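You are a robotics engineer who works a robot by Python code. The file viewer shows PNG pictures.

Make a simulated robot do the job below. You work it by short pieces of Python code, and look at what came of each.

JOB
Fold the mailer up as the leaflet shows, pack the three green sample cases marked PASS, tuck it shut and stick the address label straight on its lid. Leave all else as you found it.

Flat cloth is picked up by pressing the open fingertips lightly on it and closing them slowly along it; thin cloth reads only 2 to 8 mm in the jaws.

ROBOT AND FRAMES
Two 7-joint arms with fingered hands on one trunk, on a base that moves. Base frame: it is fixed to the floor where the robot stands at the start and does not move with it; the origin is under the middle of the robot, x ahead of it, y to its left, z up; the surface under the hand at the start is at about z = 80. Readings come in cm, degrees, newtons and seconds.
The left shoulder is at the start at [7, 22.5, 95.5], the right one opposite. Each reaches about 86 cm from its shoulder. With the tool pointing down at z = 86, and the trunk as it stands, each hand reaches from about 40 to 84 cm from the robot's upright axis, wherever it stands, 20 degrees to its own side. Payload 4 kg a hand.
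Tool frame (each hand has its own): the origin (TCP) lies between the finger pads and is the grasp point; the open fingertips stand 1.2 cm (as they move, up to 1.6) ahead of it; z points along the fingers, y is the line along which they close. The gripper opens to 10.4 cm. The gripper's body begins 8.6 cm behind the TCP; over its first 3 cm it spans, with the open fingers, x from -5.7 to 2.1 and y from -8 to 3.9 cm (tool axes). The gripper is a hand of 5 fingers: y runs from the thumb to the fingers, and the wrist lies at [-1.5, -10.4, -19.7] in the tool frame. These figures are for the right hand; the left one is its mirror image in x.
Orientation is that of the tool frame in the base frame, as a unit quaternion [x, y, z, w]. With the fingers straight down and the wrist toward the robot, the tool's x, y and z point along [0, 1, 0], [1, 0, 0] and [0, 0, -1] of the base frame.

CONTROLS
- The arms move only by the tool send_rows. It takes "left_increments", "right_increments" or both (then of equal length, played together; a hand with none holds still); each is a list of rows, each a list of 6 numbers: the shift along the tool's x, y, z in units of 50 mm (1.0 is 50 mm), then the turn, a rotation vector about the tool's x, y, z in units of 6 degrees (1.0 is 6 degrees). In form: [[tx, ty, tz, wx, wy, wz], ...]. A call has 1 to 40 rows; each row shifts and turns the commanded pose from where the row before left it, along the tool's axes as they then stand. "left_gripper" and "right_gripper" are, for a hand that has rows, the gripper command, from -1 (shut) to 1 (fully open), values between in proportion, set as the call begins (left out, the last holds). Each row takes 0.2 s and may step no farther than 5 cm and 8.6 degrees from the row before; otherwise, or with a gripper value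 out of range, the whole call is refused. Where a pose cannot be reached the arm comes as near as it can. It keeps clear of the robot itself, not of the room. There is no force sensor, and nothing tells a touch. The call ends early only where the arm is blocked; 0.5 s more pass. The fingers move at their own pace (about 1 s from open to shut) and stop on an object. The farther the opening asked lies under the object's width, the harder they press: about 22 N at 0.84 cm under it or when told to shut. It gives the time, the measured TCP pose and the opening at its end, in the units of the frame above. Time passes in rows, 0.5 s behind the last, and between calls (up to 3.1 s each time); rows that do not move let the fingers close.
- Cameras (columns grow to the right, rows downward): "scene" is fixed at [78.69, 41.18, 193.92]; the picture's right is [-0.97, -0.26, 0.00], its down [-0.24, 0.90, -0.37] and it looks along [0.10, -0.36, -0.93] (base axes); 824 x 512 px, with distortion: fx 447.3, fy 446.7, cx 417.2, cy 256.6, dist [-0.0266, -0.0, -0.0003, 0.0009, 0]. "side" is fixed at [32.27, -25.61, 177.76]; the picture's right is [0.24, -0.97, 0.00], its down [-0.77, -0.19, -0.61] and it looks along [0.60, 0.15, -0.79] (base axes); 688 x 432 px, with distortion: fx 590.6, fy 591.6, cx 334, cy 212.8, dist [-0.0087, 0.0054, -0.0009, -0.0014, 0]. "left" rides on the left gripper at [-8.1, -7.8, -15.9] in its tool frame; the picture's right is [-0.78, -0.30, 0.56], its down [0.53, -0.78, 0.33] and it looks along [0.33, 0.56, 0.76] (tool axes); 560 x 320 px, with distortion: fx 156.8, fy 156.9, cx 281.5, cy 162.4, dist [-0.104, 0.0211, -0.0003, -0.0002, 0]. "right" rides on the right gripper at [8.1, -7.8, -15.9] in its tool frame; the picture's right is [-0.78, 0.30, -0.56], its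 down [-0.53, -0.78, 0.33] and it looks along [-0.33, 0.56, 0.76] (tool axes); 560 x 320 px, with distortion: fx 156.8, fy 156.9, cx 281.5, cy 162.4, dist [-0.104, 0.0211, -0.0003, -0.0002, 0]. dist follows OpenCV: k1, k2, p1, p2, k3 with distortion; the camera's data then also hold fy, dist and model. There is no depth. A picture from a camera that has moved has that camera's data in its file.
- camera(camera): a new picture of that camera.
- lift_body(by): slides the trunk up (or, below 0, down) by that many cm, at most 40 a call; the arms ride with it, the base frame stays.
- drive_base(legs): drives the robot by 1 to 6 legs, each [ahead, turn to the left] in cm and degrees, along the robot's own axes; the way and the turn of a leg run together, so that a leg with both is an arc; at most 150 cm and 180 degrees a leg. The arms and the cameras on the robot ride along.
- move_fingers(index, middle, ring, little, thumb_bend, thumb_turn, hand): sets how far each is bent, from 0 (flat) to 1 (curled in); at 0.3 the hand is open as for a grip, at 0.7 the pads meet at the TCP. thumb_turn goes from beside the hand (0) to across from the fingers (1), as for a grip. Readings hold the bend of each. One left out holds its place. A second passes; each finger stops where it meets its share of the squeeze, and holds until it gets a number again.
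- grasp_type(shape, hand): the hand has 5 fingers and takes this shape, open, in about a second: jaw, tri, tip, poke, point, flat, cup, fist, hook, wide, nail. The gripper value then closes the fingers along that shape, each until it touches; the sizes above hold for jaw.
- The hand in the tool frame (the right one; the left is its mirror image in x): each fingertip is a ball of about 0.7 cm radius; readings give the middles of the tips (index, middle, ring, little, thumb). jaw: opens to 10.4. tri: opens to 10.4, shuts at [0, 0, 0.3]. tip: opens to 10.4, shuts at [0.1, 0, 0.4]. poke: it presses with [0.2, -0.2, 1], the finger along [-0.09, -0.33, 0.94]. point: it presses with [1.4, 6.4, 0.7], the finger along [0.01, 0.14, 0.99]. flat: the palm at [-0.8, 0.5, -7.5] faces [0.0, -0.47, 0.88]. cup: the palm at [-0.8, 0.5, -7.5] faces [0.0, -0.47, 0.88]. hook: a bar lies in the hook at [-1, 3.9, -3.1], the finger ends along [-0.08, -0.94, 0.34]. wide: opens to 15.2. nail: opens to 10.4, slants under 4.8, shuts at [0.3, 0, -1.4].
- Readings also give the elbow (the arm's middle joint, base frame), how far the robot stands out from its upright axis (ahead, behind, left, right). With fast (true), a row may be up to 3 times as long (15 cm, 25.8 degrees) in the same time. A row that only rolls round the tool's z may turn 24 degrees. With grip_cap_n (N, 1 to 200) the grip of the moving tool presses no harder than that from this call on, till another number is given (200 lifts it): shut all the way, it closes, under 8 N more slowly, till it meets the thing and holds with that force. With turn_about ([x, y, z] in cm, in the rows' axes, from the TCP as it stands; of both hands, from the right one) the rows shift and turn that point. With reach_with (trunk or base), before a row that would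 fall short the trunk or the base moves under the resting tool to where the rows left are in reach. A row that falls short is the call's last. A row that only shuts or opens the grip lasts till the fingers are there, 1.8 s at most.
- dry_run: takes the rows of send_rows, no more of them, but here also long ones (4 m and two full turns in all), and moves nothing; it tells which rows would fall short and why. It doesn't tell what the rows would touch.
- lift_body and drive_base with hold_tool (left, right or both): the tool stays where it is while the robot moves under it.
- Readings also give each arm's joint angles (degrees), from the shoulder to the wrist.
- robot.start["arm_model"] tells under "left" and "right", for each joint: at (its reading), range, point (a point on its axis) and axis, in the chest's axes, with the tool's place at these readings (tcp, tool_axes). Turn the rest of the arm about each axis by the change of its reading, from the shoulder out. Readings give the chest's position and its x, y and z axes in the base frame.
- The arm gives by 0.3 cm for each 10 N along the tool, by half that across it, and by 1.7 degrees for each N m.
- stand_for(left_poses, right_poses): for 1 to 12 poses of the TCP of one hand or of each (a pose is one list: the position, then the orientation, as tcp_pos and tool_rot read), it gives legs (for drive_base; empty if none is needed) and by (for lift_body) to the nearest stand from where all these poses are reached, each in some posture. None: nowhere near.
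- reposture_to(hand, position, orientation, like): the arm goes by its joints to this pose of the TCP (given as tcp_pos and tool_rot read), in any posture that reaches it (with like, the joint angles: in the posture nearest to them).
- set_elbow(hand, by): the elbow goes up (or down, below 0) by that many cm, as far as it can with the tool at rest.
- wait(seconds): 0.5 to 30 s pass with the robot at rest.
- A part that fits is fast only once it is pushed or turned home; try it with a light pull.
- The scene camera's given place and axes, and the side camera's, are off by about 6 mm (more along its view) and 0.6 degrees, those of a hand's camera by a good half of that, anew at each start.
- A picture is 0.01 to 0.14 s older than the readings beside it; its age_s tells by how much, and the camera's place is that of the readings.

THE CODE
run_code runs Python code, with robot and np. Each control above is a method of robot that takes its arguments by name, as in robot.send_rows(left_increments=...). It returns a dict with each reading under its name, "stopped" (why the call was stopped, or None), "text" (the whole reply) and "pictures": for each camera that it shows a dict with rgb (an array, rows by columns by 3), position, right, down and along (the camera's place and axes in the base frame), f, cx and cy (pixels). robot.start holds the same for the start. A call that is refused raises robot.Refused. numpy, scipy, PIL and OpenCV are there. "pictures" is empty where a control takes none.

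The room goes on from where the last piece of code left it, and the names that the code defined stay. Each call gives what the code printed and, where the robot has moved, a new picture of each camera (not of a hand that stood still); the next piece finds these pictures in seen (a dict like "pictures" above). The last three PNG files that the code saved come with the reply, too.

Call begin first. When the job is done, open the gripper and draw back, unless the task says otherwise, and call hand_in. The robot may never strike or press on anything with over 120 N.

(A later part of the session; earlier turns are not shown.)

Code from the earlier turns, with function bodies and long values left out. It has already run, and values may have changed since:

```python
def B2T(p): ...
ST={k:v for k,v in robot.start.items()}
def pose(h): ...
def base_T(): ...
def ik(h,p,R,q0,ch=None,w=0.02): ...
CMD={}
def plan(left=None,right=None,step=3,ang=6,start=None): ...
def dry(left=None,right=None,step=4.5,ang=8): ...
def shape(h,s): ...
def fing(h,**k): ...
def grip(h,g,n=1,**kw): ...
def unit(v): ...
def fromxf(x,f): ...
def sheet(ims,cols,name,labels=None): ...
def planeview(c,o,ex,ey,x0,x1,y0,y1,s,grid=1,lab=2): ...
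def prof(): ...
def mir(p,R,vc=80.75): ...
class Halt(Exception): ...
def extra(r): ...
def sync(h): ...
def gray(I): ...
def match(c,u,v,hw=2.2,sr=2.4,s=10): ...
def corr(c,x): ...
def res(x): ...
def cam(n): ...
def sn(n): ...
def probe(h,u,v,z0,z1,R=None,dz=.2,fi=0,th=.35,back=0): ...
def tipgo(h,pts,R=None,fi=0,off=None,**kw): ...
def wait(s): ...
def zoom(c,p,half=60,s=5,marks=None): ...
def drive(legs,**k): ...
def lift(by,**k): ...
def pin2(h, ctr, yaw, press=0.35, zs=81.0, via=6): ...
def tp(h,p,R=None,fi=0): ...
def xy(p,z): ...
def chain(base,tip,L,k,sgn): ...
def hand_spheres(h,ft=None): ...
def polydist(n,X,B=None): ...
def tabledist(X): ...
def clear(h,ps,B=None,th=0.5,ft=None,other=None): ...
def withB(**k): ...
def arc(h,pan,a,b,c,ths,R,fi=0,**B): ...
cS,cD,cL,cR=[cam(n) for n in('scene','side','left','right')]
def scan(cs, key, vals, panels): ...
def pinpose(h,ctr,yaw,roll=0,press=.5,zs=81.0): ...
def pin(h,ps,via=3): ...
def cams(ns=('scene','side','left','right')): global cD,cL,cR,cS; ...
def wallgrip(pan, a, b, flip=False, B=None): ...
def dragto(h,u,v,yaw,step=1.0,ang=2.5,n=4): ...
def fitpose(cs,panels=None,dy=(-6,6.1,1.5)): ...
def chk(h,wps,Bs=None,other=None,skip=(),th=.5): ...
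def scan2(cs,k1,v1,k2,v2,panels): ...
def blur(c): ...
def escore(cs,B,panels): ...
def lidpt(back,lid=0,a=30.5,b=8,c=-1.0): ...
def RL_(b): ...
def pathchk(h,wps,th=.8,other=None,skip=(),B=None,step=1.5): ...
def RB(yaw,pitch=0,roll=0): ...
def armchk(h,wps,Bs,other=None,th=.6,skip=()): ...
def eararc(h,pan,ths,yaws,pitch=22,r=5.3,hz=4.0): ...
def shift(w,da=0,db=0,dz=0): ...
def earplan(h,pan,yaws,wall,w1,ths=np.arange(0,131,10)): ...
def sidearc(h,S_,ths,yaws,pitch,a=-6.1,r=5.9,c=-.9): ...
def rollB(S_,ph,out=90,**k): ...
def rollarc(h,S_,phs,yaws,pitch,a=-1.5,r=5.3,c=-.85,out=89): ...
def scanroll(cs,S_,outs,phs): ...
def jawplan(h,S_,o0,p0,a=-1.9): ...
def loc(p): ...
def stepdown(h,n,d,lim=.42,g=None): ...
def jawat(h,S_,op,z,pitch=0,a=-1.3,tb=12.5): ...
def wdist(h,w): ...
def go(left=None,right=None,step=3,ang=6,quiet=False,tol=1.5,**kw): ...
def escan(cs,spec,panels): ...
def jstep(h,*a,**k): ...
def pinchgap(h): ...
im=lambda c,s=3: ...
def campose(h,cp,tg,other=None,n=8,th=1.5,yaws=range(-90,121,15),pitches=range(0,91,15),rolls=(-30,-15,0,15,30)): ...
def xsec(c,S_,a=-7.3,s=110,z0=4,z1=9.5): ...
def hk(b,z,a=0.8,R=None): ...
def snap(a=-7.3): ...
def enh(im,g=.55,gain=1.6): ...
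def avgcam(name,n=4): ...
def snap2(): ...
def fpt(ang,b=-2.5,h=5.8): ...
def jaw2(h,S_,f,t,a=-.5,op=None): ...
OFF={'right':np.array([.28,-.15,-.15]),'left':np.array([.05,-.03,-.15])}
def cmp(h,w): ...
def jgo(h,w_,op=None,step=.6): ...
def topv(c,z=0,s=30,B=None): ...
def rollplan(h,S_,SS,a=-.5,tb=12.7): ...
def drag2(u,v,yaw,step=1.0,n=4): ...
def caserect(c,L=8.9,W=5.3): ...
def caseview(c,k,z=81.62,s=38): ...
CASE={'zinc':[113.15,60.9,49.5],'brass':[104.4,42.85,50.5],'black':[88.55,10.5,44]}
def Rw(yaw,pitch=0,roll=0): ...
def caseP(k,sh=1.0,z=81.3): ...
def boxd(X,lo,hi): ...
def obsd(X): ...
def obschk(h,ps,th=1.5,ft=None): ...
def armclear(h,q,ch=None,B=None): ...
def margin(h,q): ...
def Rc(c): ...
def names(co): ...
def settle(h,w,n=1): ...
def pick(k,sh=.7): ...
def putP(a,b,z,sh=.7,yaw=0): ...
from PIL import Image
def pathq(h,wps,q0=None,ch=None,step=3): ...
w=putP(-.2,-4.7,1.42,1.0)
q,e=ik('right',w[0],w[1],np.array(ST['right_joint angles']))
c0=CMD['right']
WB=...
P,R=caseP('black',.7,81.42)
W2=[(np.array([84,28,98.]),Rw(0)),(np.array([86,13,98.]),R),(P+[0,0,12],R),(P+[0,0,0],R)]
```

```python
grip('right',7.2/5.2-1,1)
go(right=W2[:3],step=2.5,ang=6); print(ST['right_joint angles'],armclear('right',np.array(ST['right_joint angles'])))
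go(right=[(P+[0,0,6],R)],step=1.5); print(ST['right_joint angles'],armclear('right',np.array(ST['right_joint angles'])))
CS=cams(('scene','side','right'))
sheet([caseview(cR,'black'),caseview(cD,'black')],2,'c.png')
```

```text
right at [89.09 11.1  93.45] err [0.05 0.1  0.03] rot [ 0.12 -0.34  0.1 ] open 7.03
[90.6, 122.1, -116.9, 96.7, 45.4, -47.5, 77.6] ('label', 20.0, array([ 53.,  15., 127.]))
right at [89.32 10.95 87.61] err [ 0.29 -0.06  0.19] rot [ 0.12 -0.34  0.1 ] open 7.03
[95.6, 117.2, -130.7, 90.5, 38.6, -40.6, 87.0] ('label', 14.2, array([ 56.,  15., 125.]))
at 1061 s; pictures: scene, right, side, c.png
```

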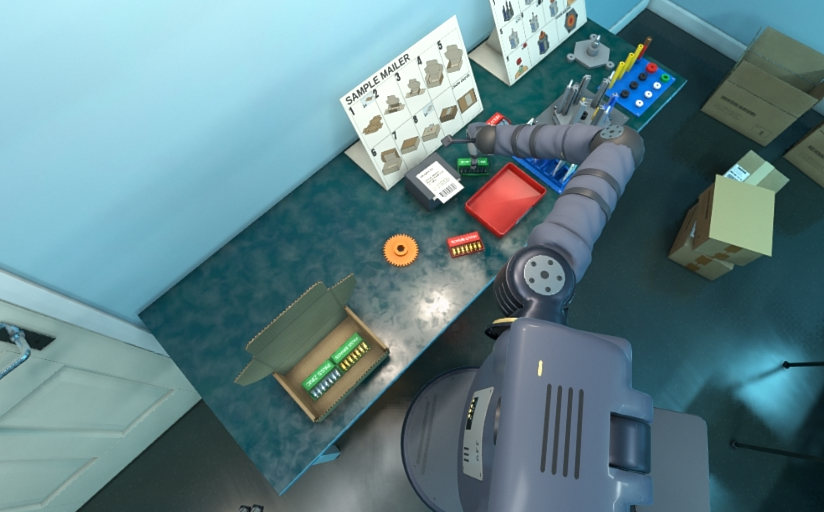

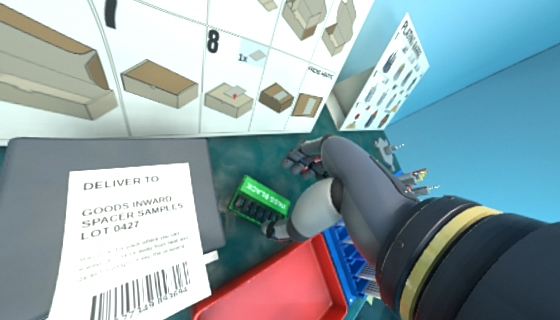

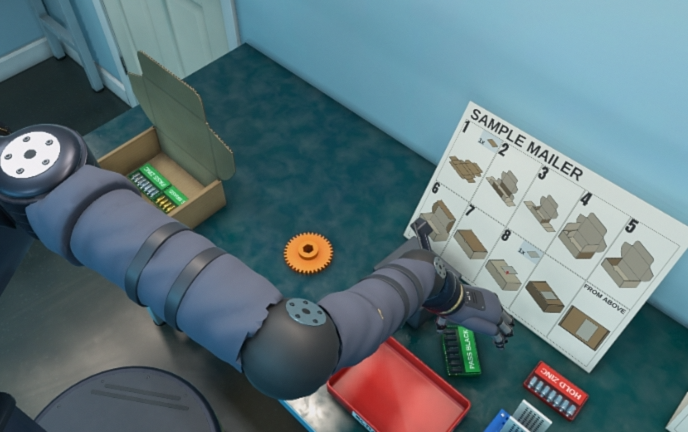

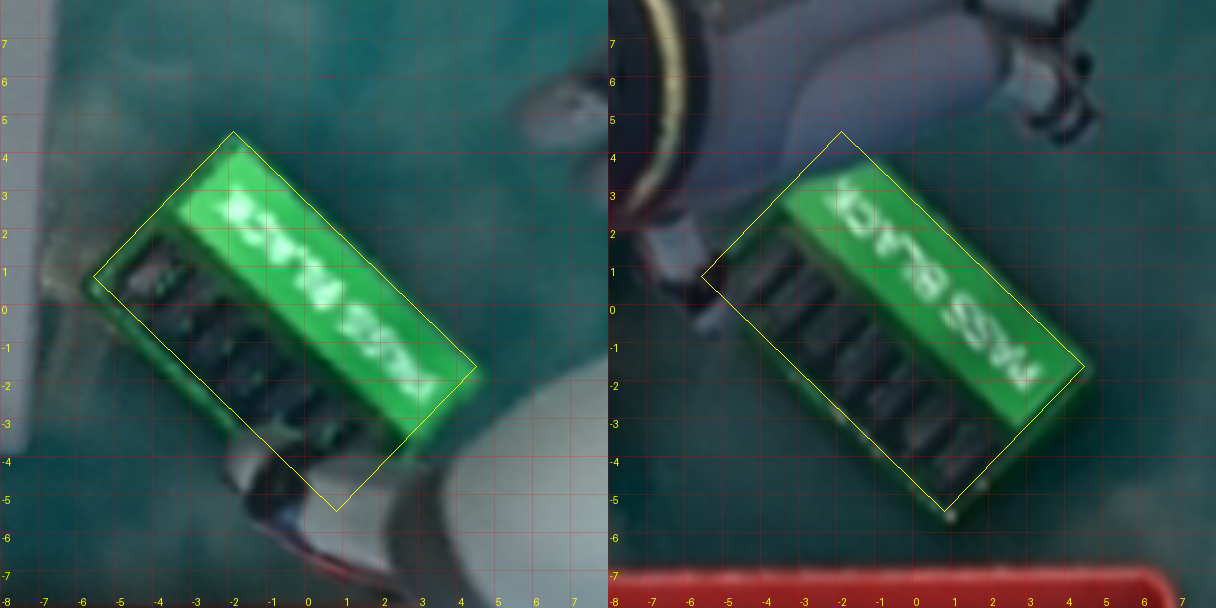

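```python
cLab1=avgcam('right') if 'avgcam' in globals() else cR
CASE['black']=(88.4,10.45,44)
OFF['right']=np.array([-.2,0,0.])
P,R=pick('black',.7)
CS=cams(('right',)); cLab2=cR
p,R_=pose('right')
planeview(cR,p+[0,0,.1],-R_[:,0],R_[:,1],-6,6,-5,5,50).save('d.png')
Image.fromarray(cLab1['rgb'].astype(np.uint8)).resize((1680,960),Image.LANCZOS).save('c.png')
```

```text
right at [88.87 10.96 81.52] err [0.18 0.01 0.1 ] rot [ 0.12 -0.34  0.1 ] open 7.03
tips z [81.15 81.14 81.5  82.79 81.21] off [-0.02  0.01  0.1 ]
open 4.88 6.64 [[0.58, 3.29, 0.4], [-1.13, 3.34, 0.38], [-2.86, 3.33, 0.05], [-4.23, 2.84, -1.2], [0.06, -3.32, 0.31]]
right at [88.78 11.12 87.19] err [0.1  0.17 0.27] rot [ 0.12 -0.34  0.1 ] open 4.88
open 4.88 6.64
at 1067 s; pictures: scene, right, side, d.png, c.png
```

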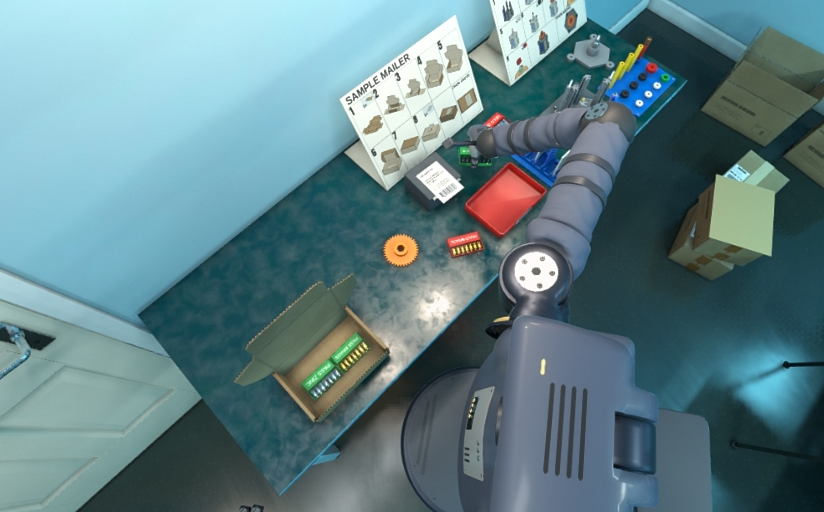

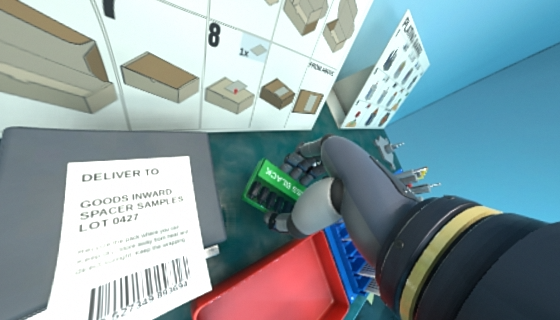

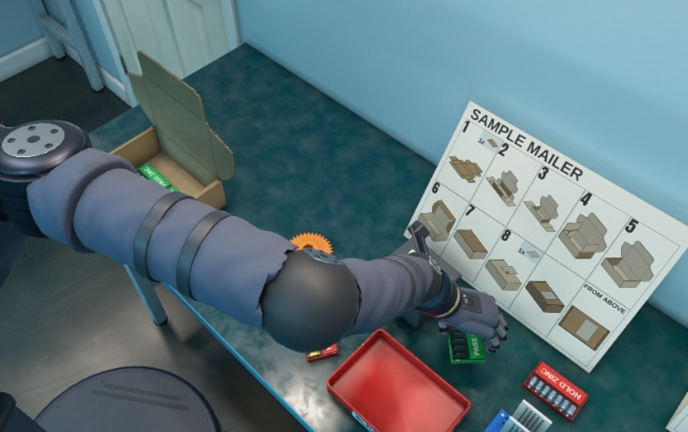

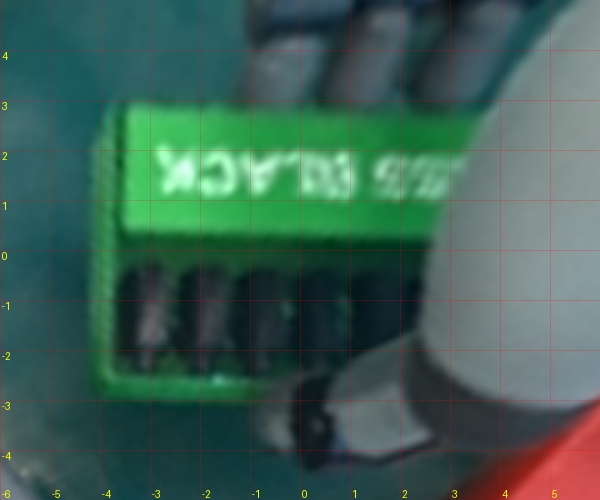

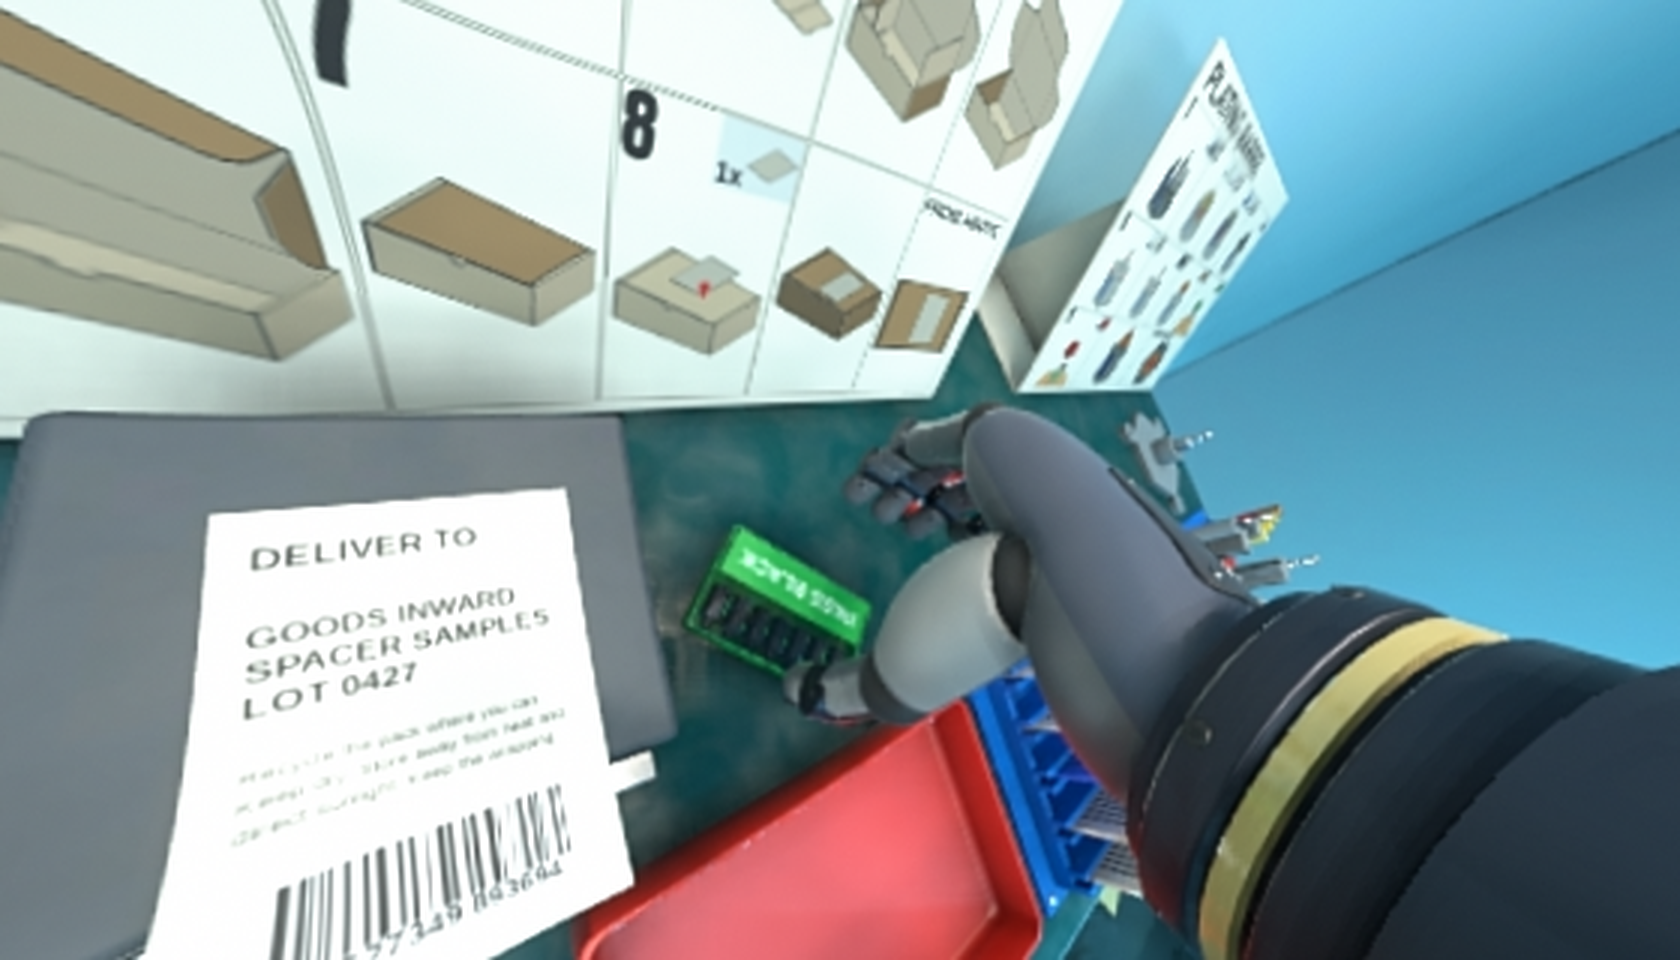

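```python
R=CMD['right'][1]
go(right=[(P+[0,0,12],R),(np.array([86,13,98.]),R)],step=2,quiet=True); cLab3=avgcam('right')
go(right=[(np.array([84,28,98.]),Rw(0))],step=2.5,quiet=True); cLab4=avgcam('right')
W=[(np.array([81,42,96.]),Rw(50)),(np.array([75,50,95.]),Rw(85)),(np.array([73,60,95.]),Rw(85)),(np.array([72.5,69,95.]),Rw(55)),(np.array([72.5,76,95.]),Rw(15)),putP(-.5,0,12,.7)]
pathchk('right',W,th=2.5,other=pose('left'))
go(right=W,step=2.5,ang=6)
print(ST['right_joint angles'],pinchgap('right'))
w=putP(-.3,0,3.0,.7)
print({k:v for k,v in clear('right',w,th=2).items() if k[1] not in('base','table')})
go(right=[putP(-.3,0,8,.7)],step=1.5,quiet=True)
go(right=[putP(-.3,0,4.6,.7)],step=1); settle('right',putP(-.3,0,4.6,.7)); print(loc(pose('right')[0]))
CS=cams(('right',))
topv(cR,1.6,s=30).save('c.png')
```

```text
right 42 {('middle2', 'lid'): (2.0, 41), ('middle1', 'lid'): (2.0, 41)}
right at [72.84 78.64 92.35] err [-0.08  0.01  0.05] rot [0.16 0.04 0.3 ] open 4.83
[66.2, 27.8, -97.1, 119.7, 32.6, -107.3, 124.2] 6.54
{('thumb1', 'front'): 1.8, ('thumb2', 'front'): 2.0, ('middle2', 'back'): 1.8, ('middle1', 'back'): 1.8, ('middle2', 'lid'): 1.8, ('middle1', 'lid'): 1.8}
right at [73.11 78.78 85.08] err [-0.01  0.15  0.18] rot [0.06 0.1  0.3 ] open 4.83
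[-0.37  0.64  4.52]
at 1082 s; pictures: scene, right, side, c.png
```

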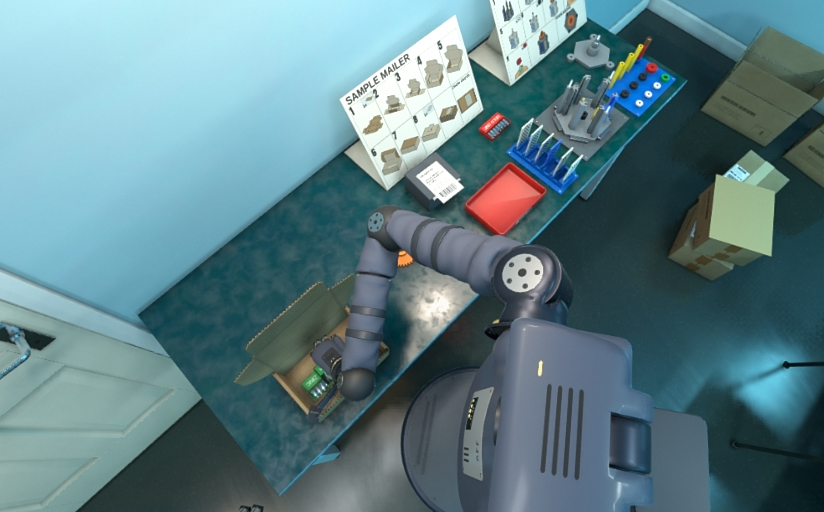

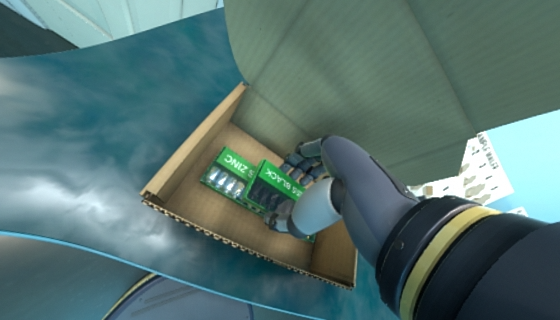

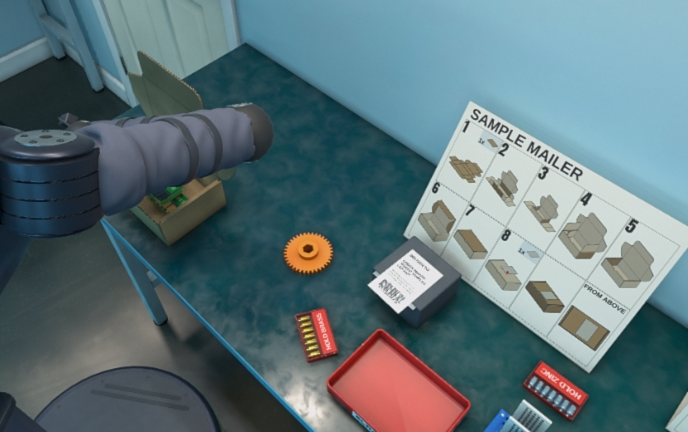

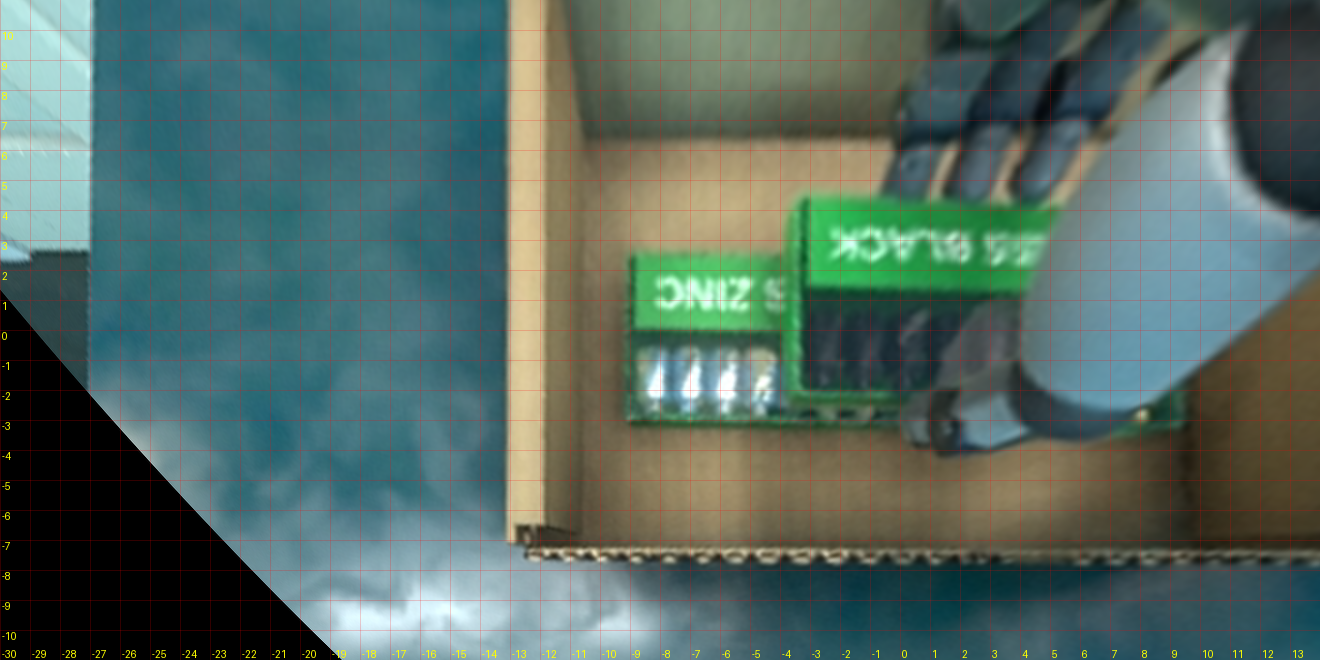

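```python
c0=CMD['right']
go(right=[(c0[0]-[0,0,1.1],c0[1])],step=.4); print(loc(pose('right')[0]))
go(right=[(c0[0]-[0,0,1.55],c0[1])],step=.15); print(loc(pose('right')[0]),ST['right_opening'])
grip('right',6.2/5.2-1,4); print(ST['right_opening'],pinchgap('right'),loc(pose('right')[0]))
go(right=[(CMD['right'][0]+[0,0,3],CMD['right'][1])],step=1,quiet=True)
go(right=[putP(-.8,0,13,.7)],step=2,quiet=True)
go(right=[putP(-8,-3,16,.7)],step=2,quiet=True)
CS=cams(('right','scene'))
sheet([topv(cR,1.6,s=30),topv(cS,1.6,s=30)],1,'c.png')
```

```text
right at [73.07 78.6  83.81] err [-0.06  0.11  0.19] rot [0.06 0.1  0.3 ] open 4.83
[-0.35  0.66  3.51]
right at [73.15 78.54 83.18] err [0.02 0.05 0.01] rot [0.06 0.1  0.3 ] open 4.83
[-0.27  0.6   2.88] 4.83
6.25 7.74 [-0.31  0.45  3.06]
at 1090 s; pictures: scene, right, side, c.png
```

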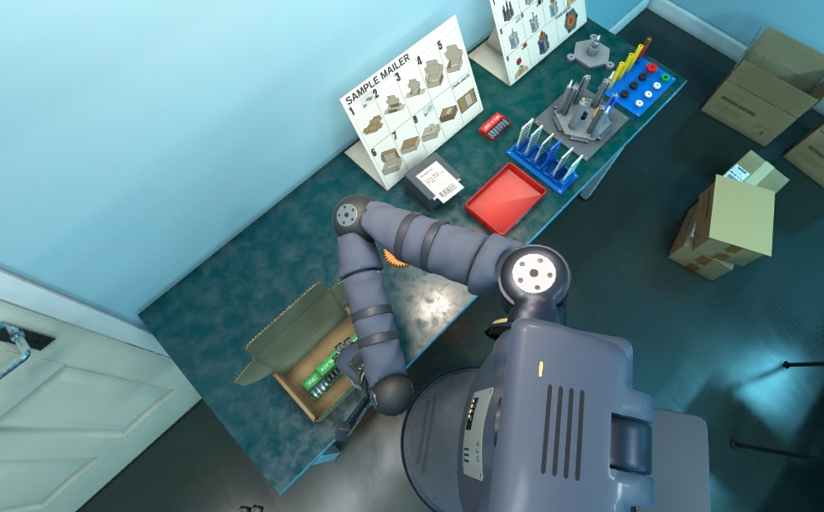

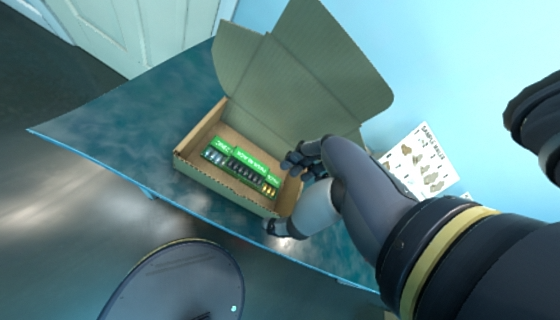

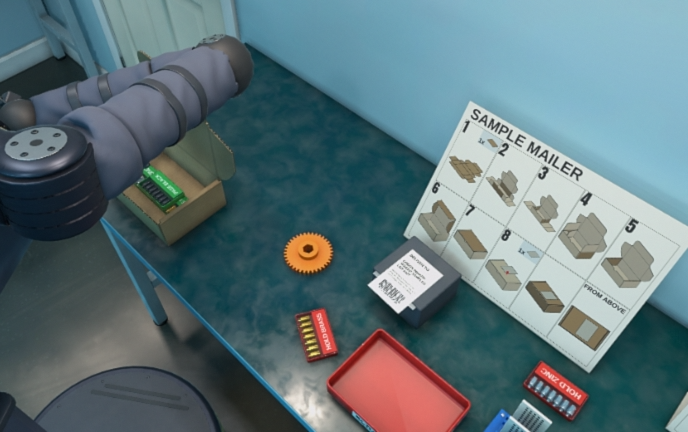

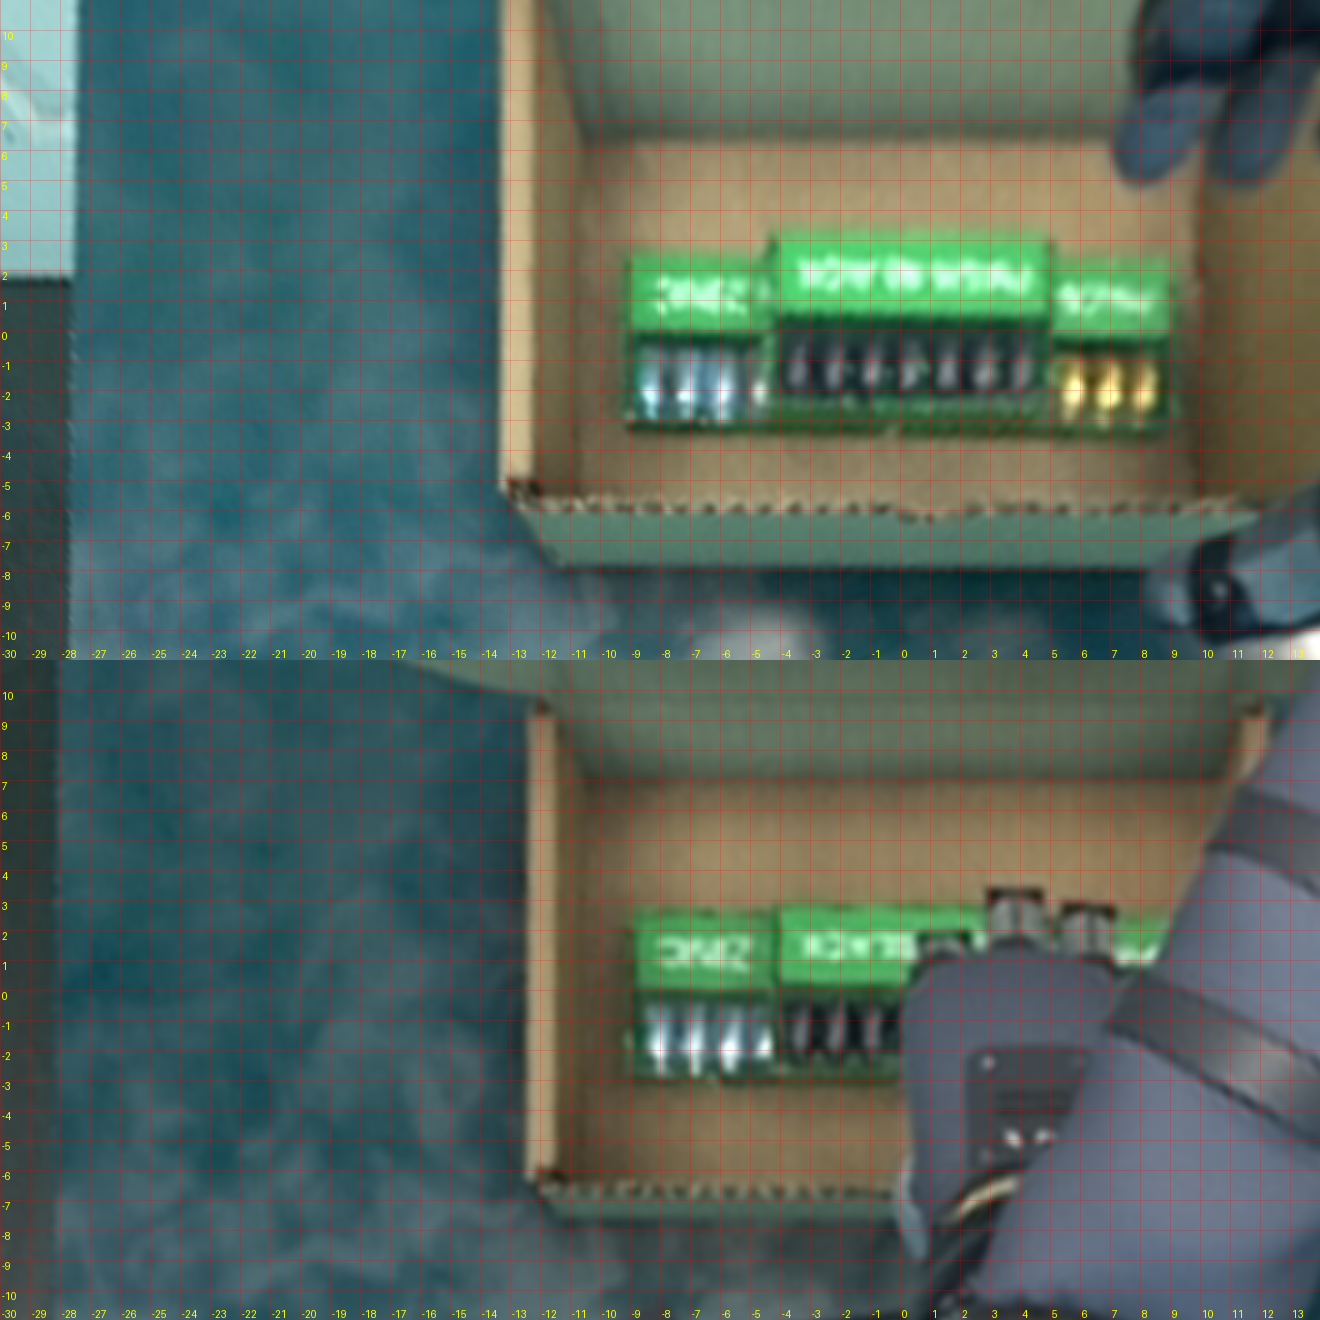

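```python
go(right=[(np.array([62,74,104.]),Rw(20))],step=2.5)
print(ST['right_joint angles'],ST['left_joint angles'])
r=lift(10)
print(pose('right')[0],pose('left')[0],[k for k in ST.keys()])
print(ST['right_elbow'],ST['left_elbow'])
r=drive([[-14,0]]); print(base_T())
```

```text
right hand would fall short: row 4 (row 4: joint 4 at its end (1 is at the shoulder); short by 1.9 cm and 4.0 degrees; the last pose is in reach with the trunk moved by 5.0 cm; with reach_with the robot looks for a place from which the rows are in reach)
right fingertips at the last pose, as now bent (base frame): [[94.6, 33.0, 103.7], [94.2, 31.3, 103.7], [93.9, 29.6, 104.1], [93.9, 28.1, 105.3], [86.8, 33.7, 103.8]]
Traceback (most recent call last):
  File "code195", line 1, in <module>
    go(right=[(np.array([62,74,104.]),Rw(20))],step=2.5)
    ~~^^^^^^^^^^^^^^^^^^^^^^^^^^^^^^^^^^^^^^^^^^^^^^^^^^
  File "code88", line 8, in go
    if not d['text'].startswith('every row is in reach'): print(d['text']); raise Halt('dry run')
                                                                            ^^^^^^^^^^^^^^^^^^^^^
Halt: dry run
at 1090 s; pictures: scene, side
```

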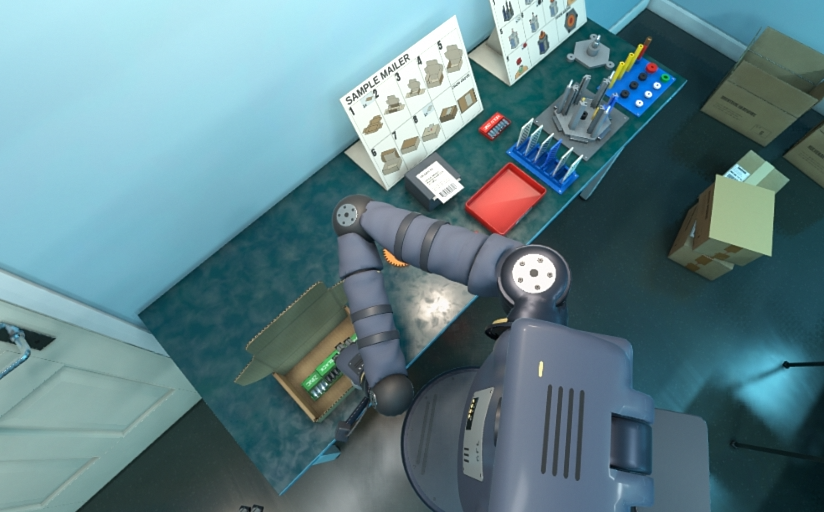

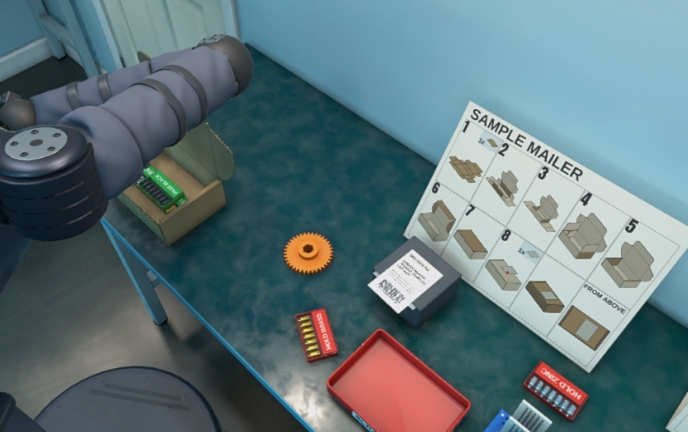

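```python
print(ST['right_joint angles'],B2T(np.array(ST['right_elbow'])),B2T(np.array(ST['left_elbow'])))
r=drive([[-16,0]]); sync('left'); sync('right'); print(base_T(),extra(r))
r=lift(8)
print(pose('right')[0],pose('left')[0])
```

```text
[78.5, 19.8, -107.6, 132.7, 47.6, -113.8, 146.6] [ 80.46  57.17 121.13] [ 23.07 114.48 113.96]
base [18.57 52.89 34.2 ] []
(np.float64(18.572060422952184), np.float64(52.8922477462077), 34.19999999999999) []
chest [ 18.39  53.21 136.12] []
[ 52.33  66.55 104.52] [ 41.02  97.93 114.42]
at 1093 s; pictures: scene, right, left, side
```

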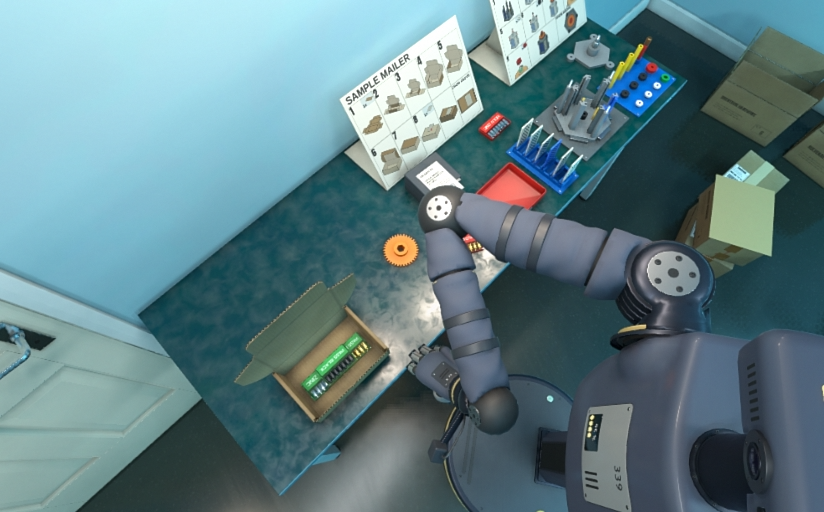

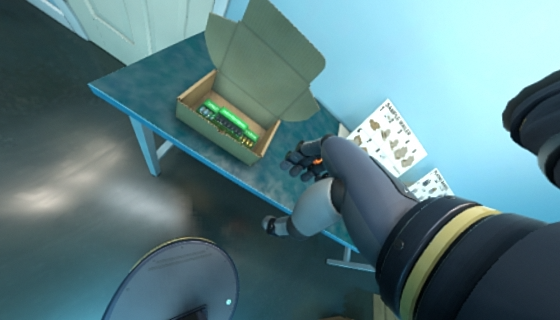

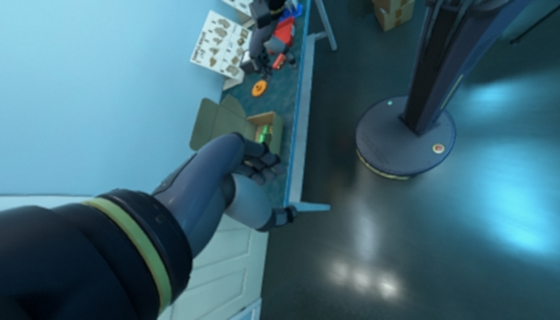

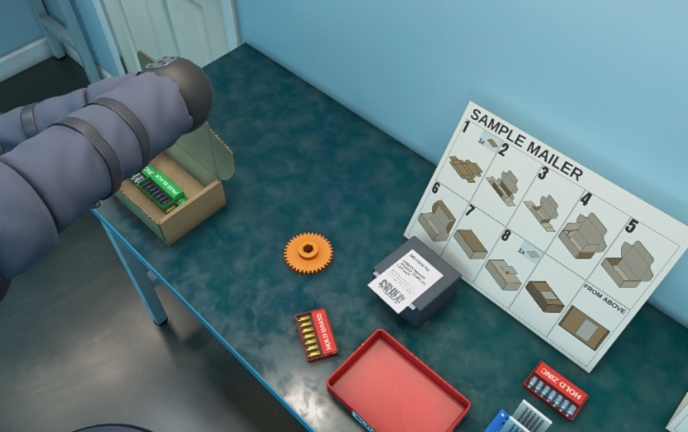

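```python
FT={}
for s in ['point','poke','tip','jaw']:
    shape('right',s); FT[s]=np.array(ST['right_fingertips']); print(s,FT[s].tolist())
grip('right',-1,5); FT['jawshut']=np.array(ST['right_fingertips']); print(FT['jawshut'].tolist())
cS=avgcam('scene'); cD=avgcam('side'); cR=avgcam('right')
old=dict(BX)
edgefit([cS,cD,cR],['lid','tuck','dustL','dustR'],panels=['lid','tuck','dustL','dustR'])
print({k:round(BX[k],1) for k in ['u','v','yaw','lid','tuck','dustL','dustR','back','front']})
ctr=bp('lid',20,0)
sheet([view(cS,ctr,100,size=900),view(cR,ctr,90,size=900)],2,'c.png')
```

```text
point [[1.39, 6.69, -0.17], [-0.87, -0.85, -5.22], [-2.58, -1.01, -6.02], [-3.67, -1.03, -6.12], [1.75, 3.27, -2.75]]
poke [[0.16, 1.14, 0.55], [-0.95, -0.26, -4.43], [-2.48, -0.8, -5.05], [-3.76, -0.75, -5.57], [3.68, 3.9, -3.06]]
tip [[0.13, 5.89, 0.27], [-0.95, -0.34, -4.68], [-2.44, -0.69, -5.51], [-3.67, -0.85, -6.16], [0.05, -5.58, 0.35]]
jaw [[0.59, 5.81, 0.22], [-1.09, 5.47, 0.37], [-2.93, 5.17, 0.17], [-4.43, 4.66, -1.38], [0.16, -5.84, 0.23]]
[[0.71, 0.44, 0.36], [-1.13, 0.13, 0.35], [-2.71, 0.36, -0.03], [-4.29, 4.1, -1.32], [-0.08, -0.27, 0.2]]
{'lid': -2.21, 'tuck': 2.6, 'dustL': 45.59, 'dustR': -0.94} n [23, 7, 2] med 0.23
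{'u': 73.4, 'v': 77.9, 'yaw': 0.6, 'lid': -2.2, 'tuck': 2.6, 'dustL': 45.6, 'dustR': -0.9, 'back': 88, 'front': 87.7}
at 1103 s; pictures: scene, right, side, c.png
```

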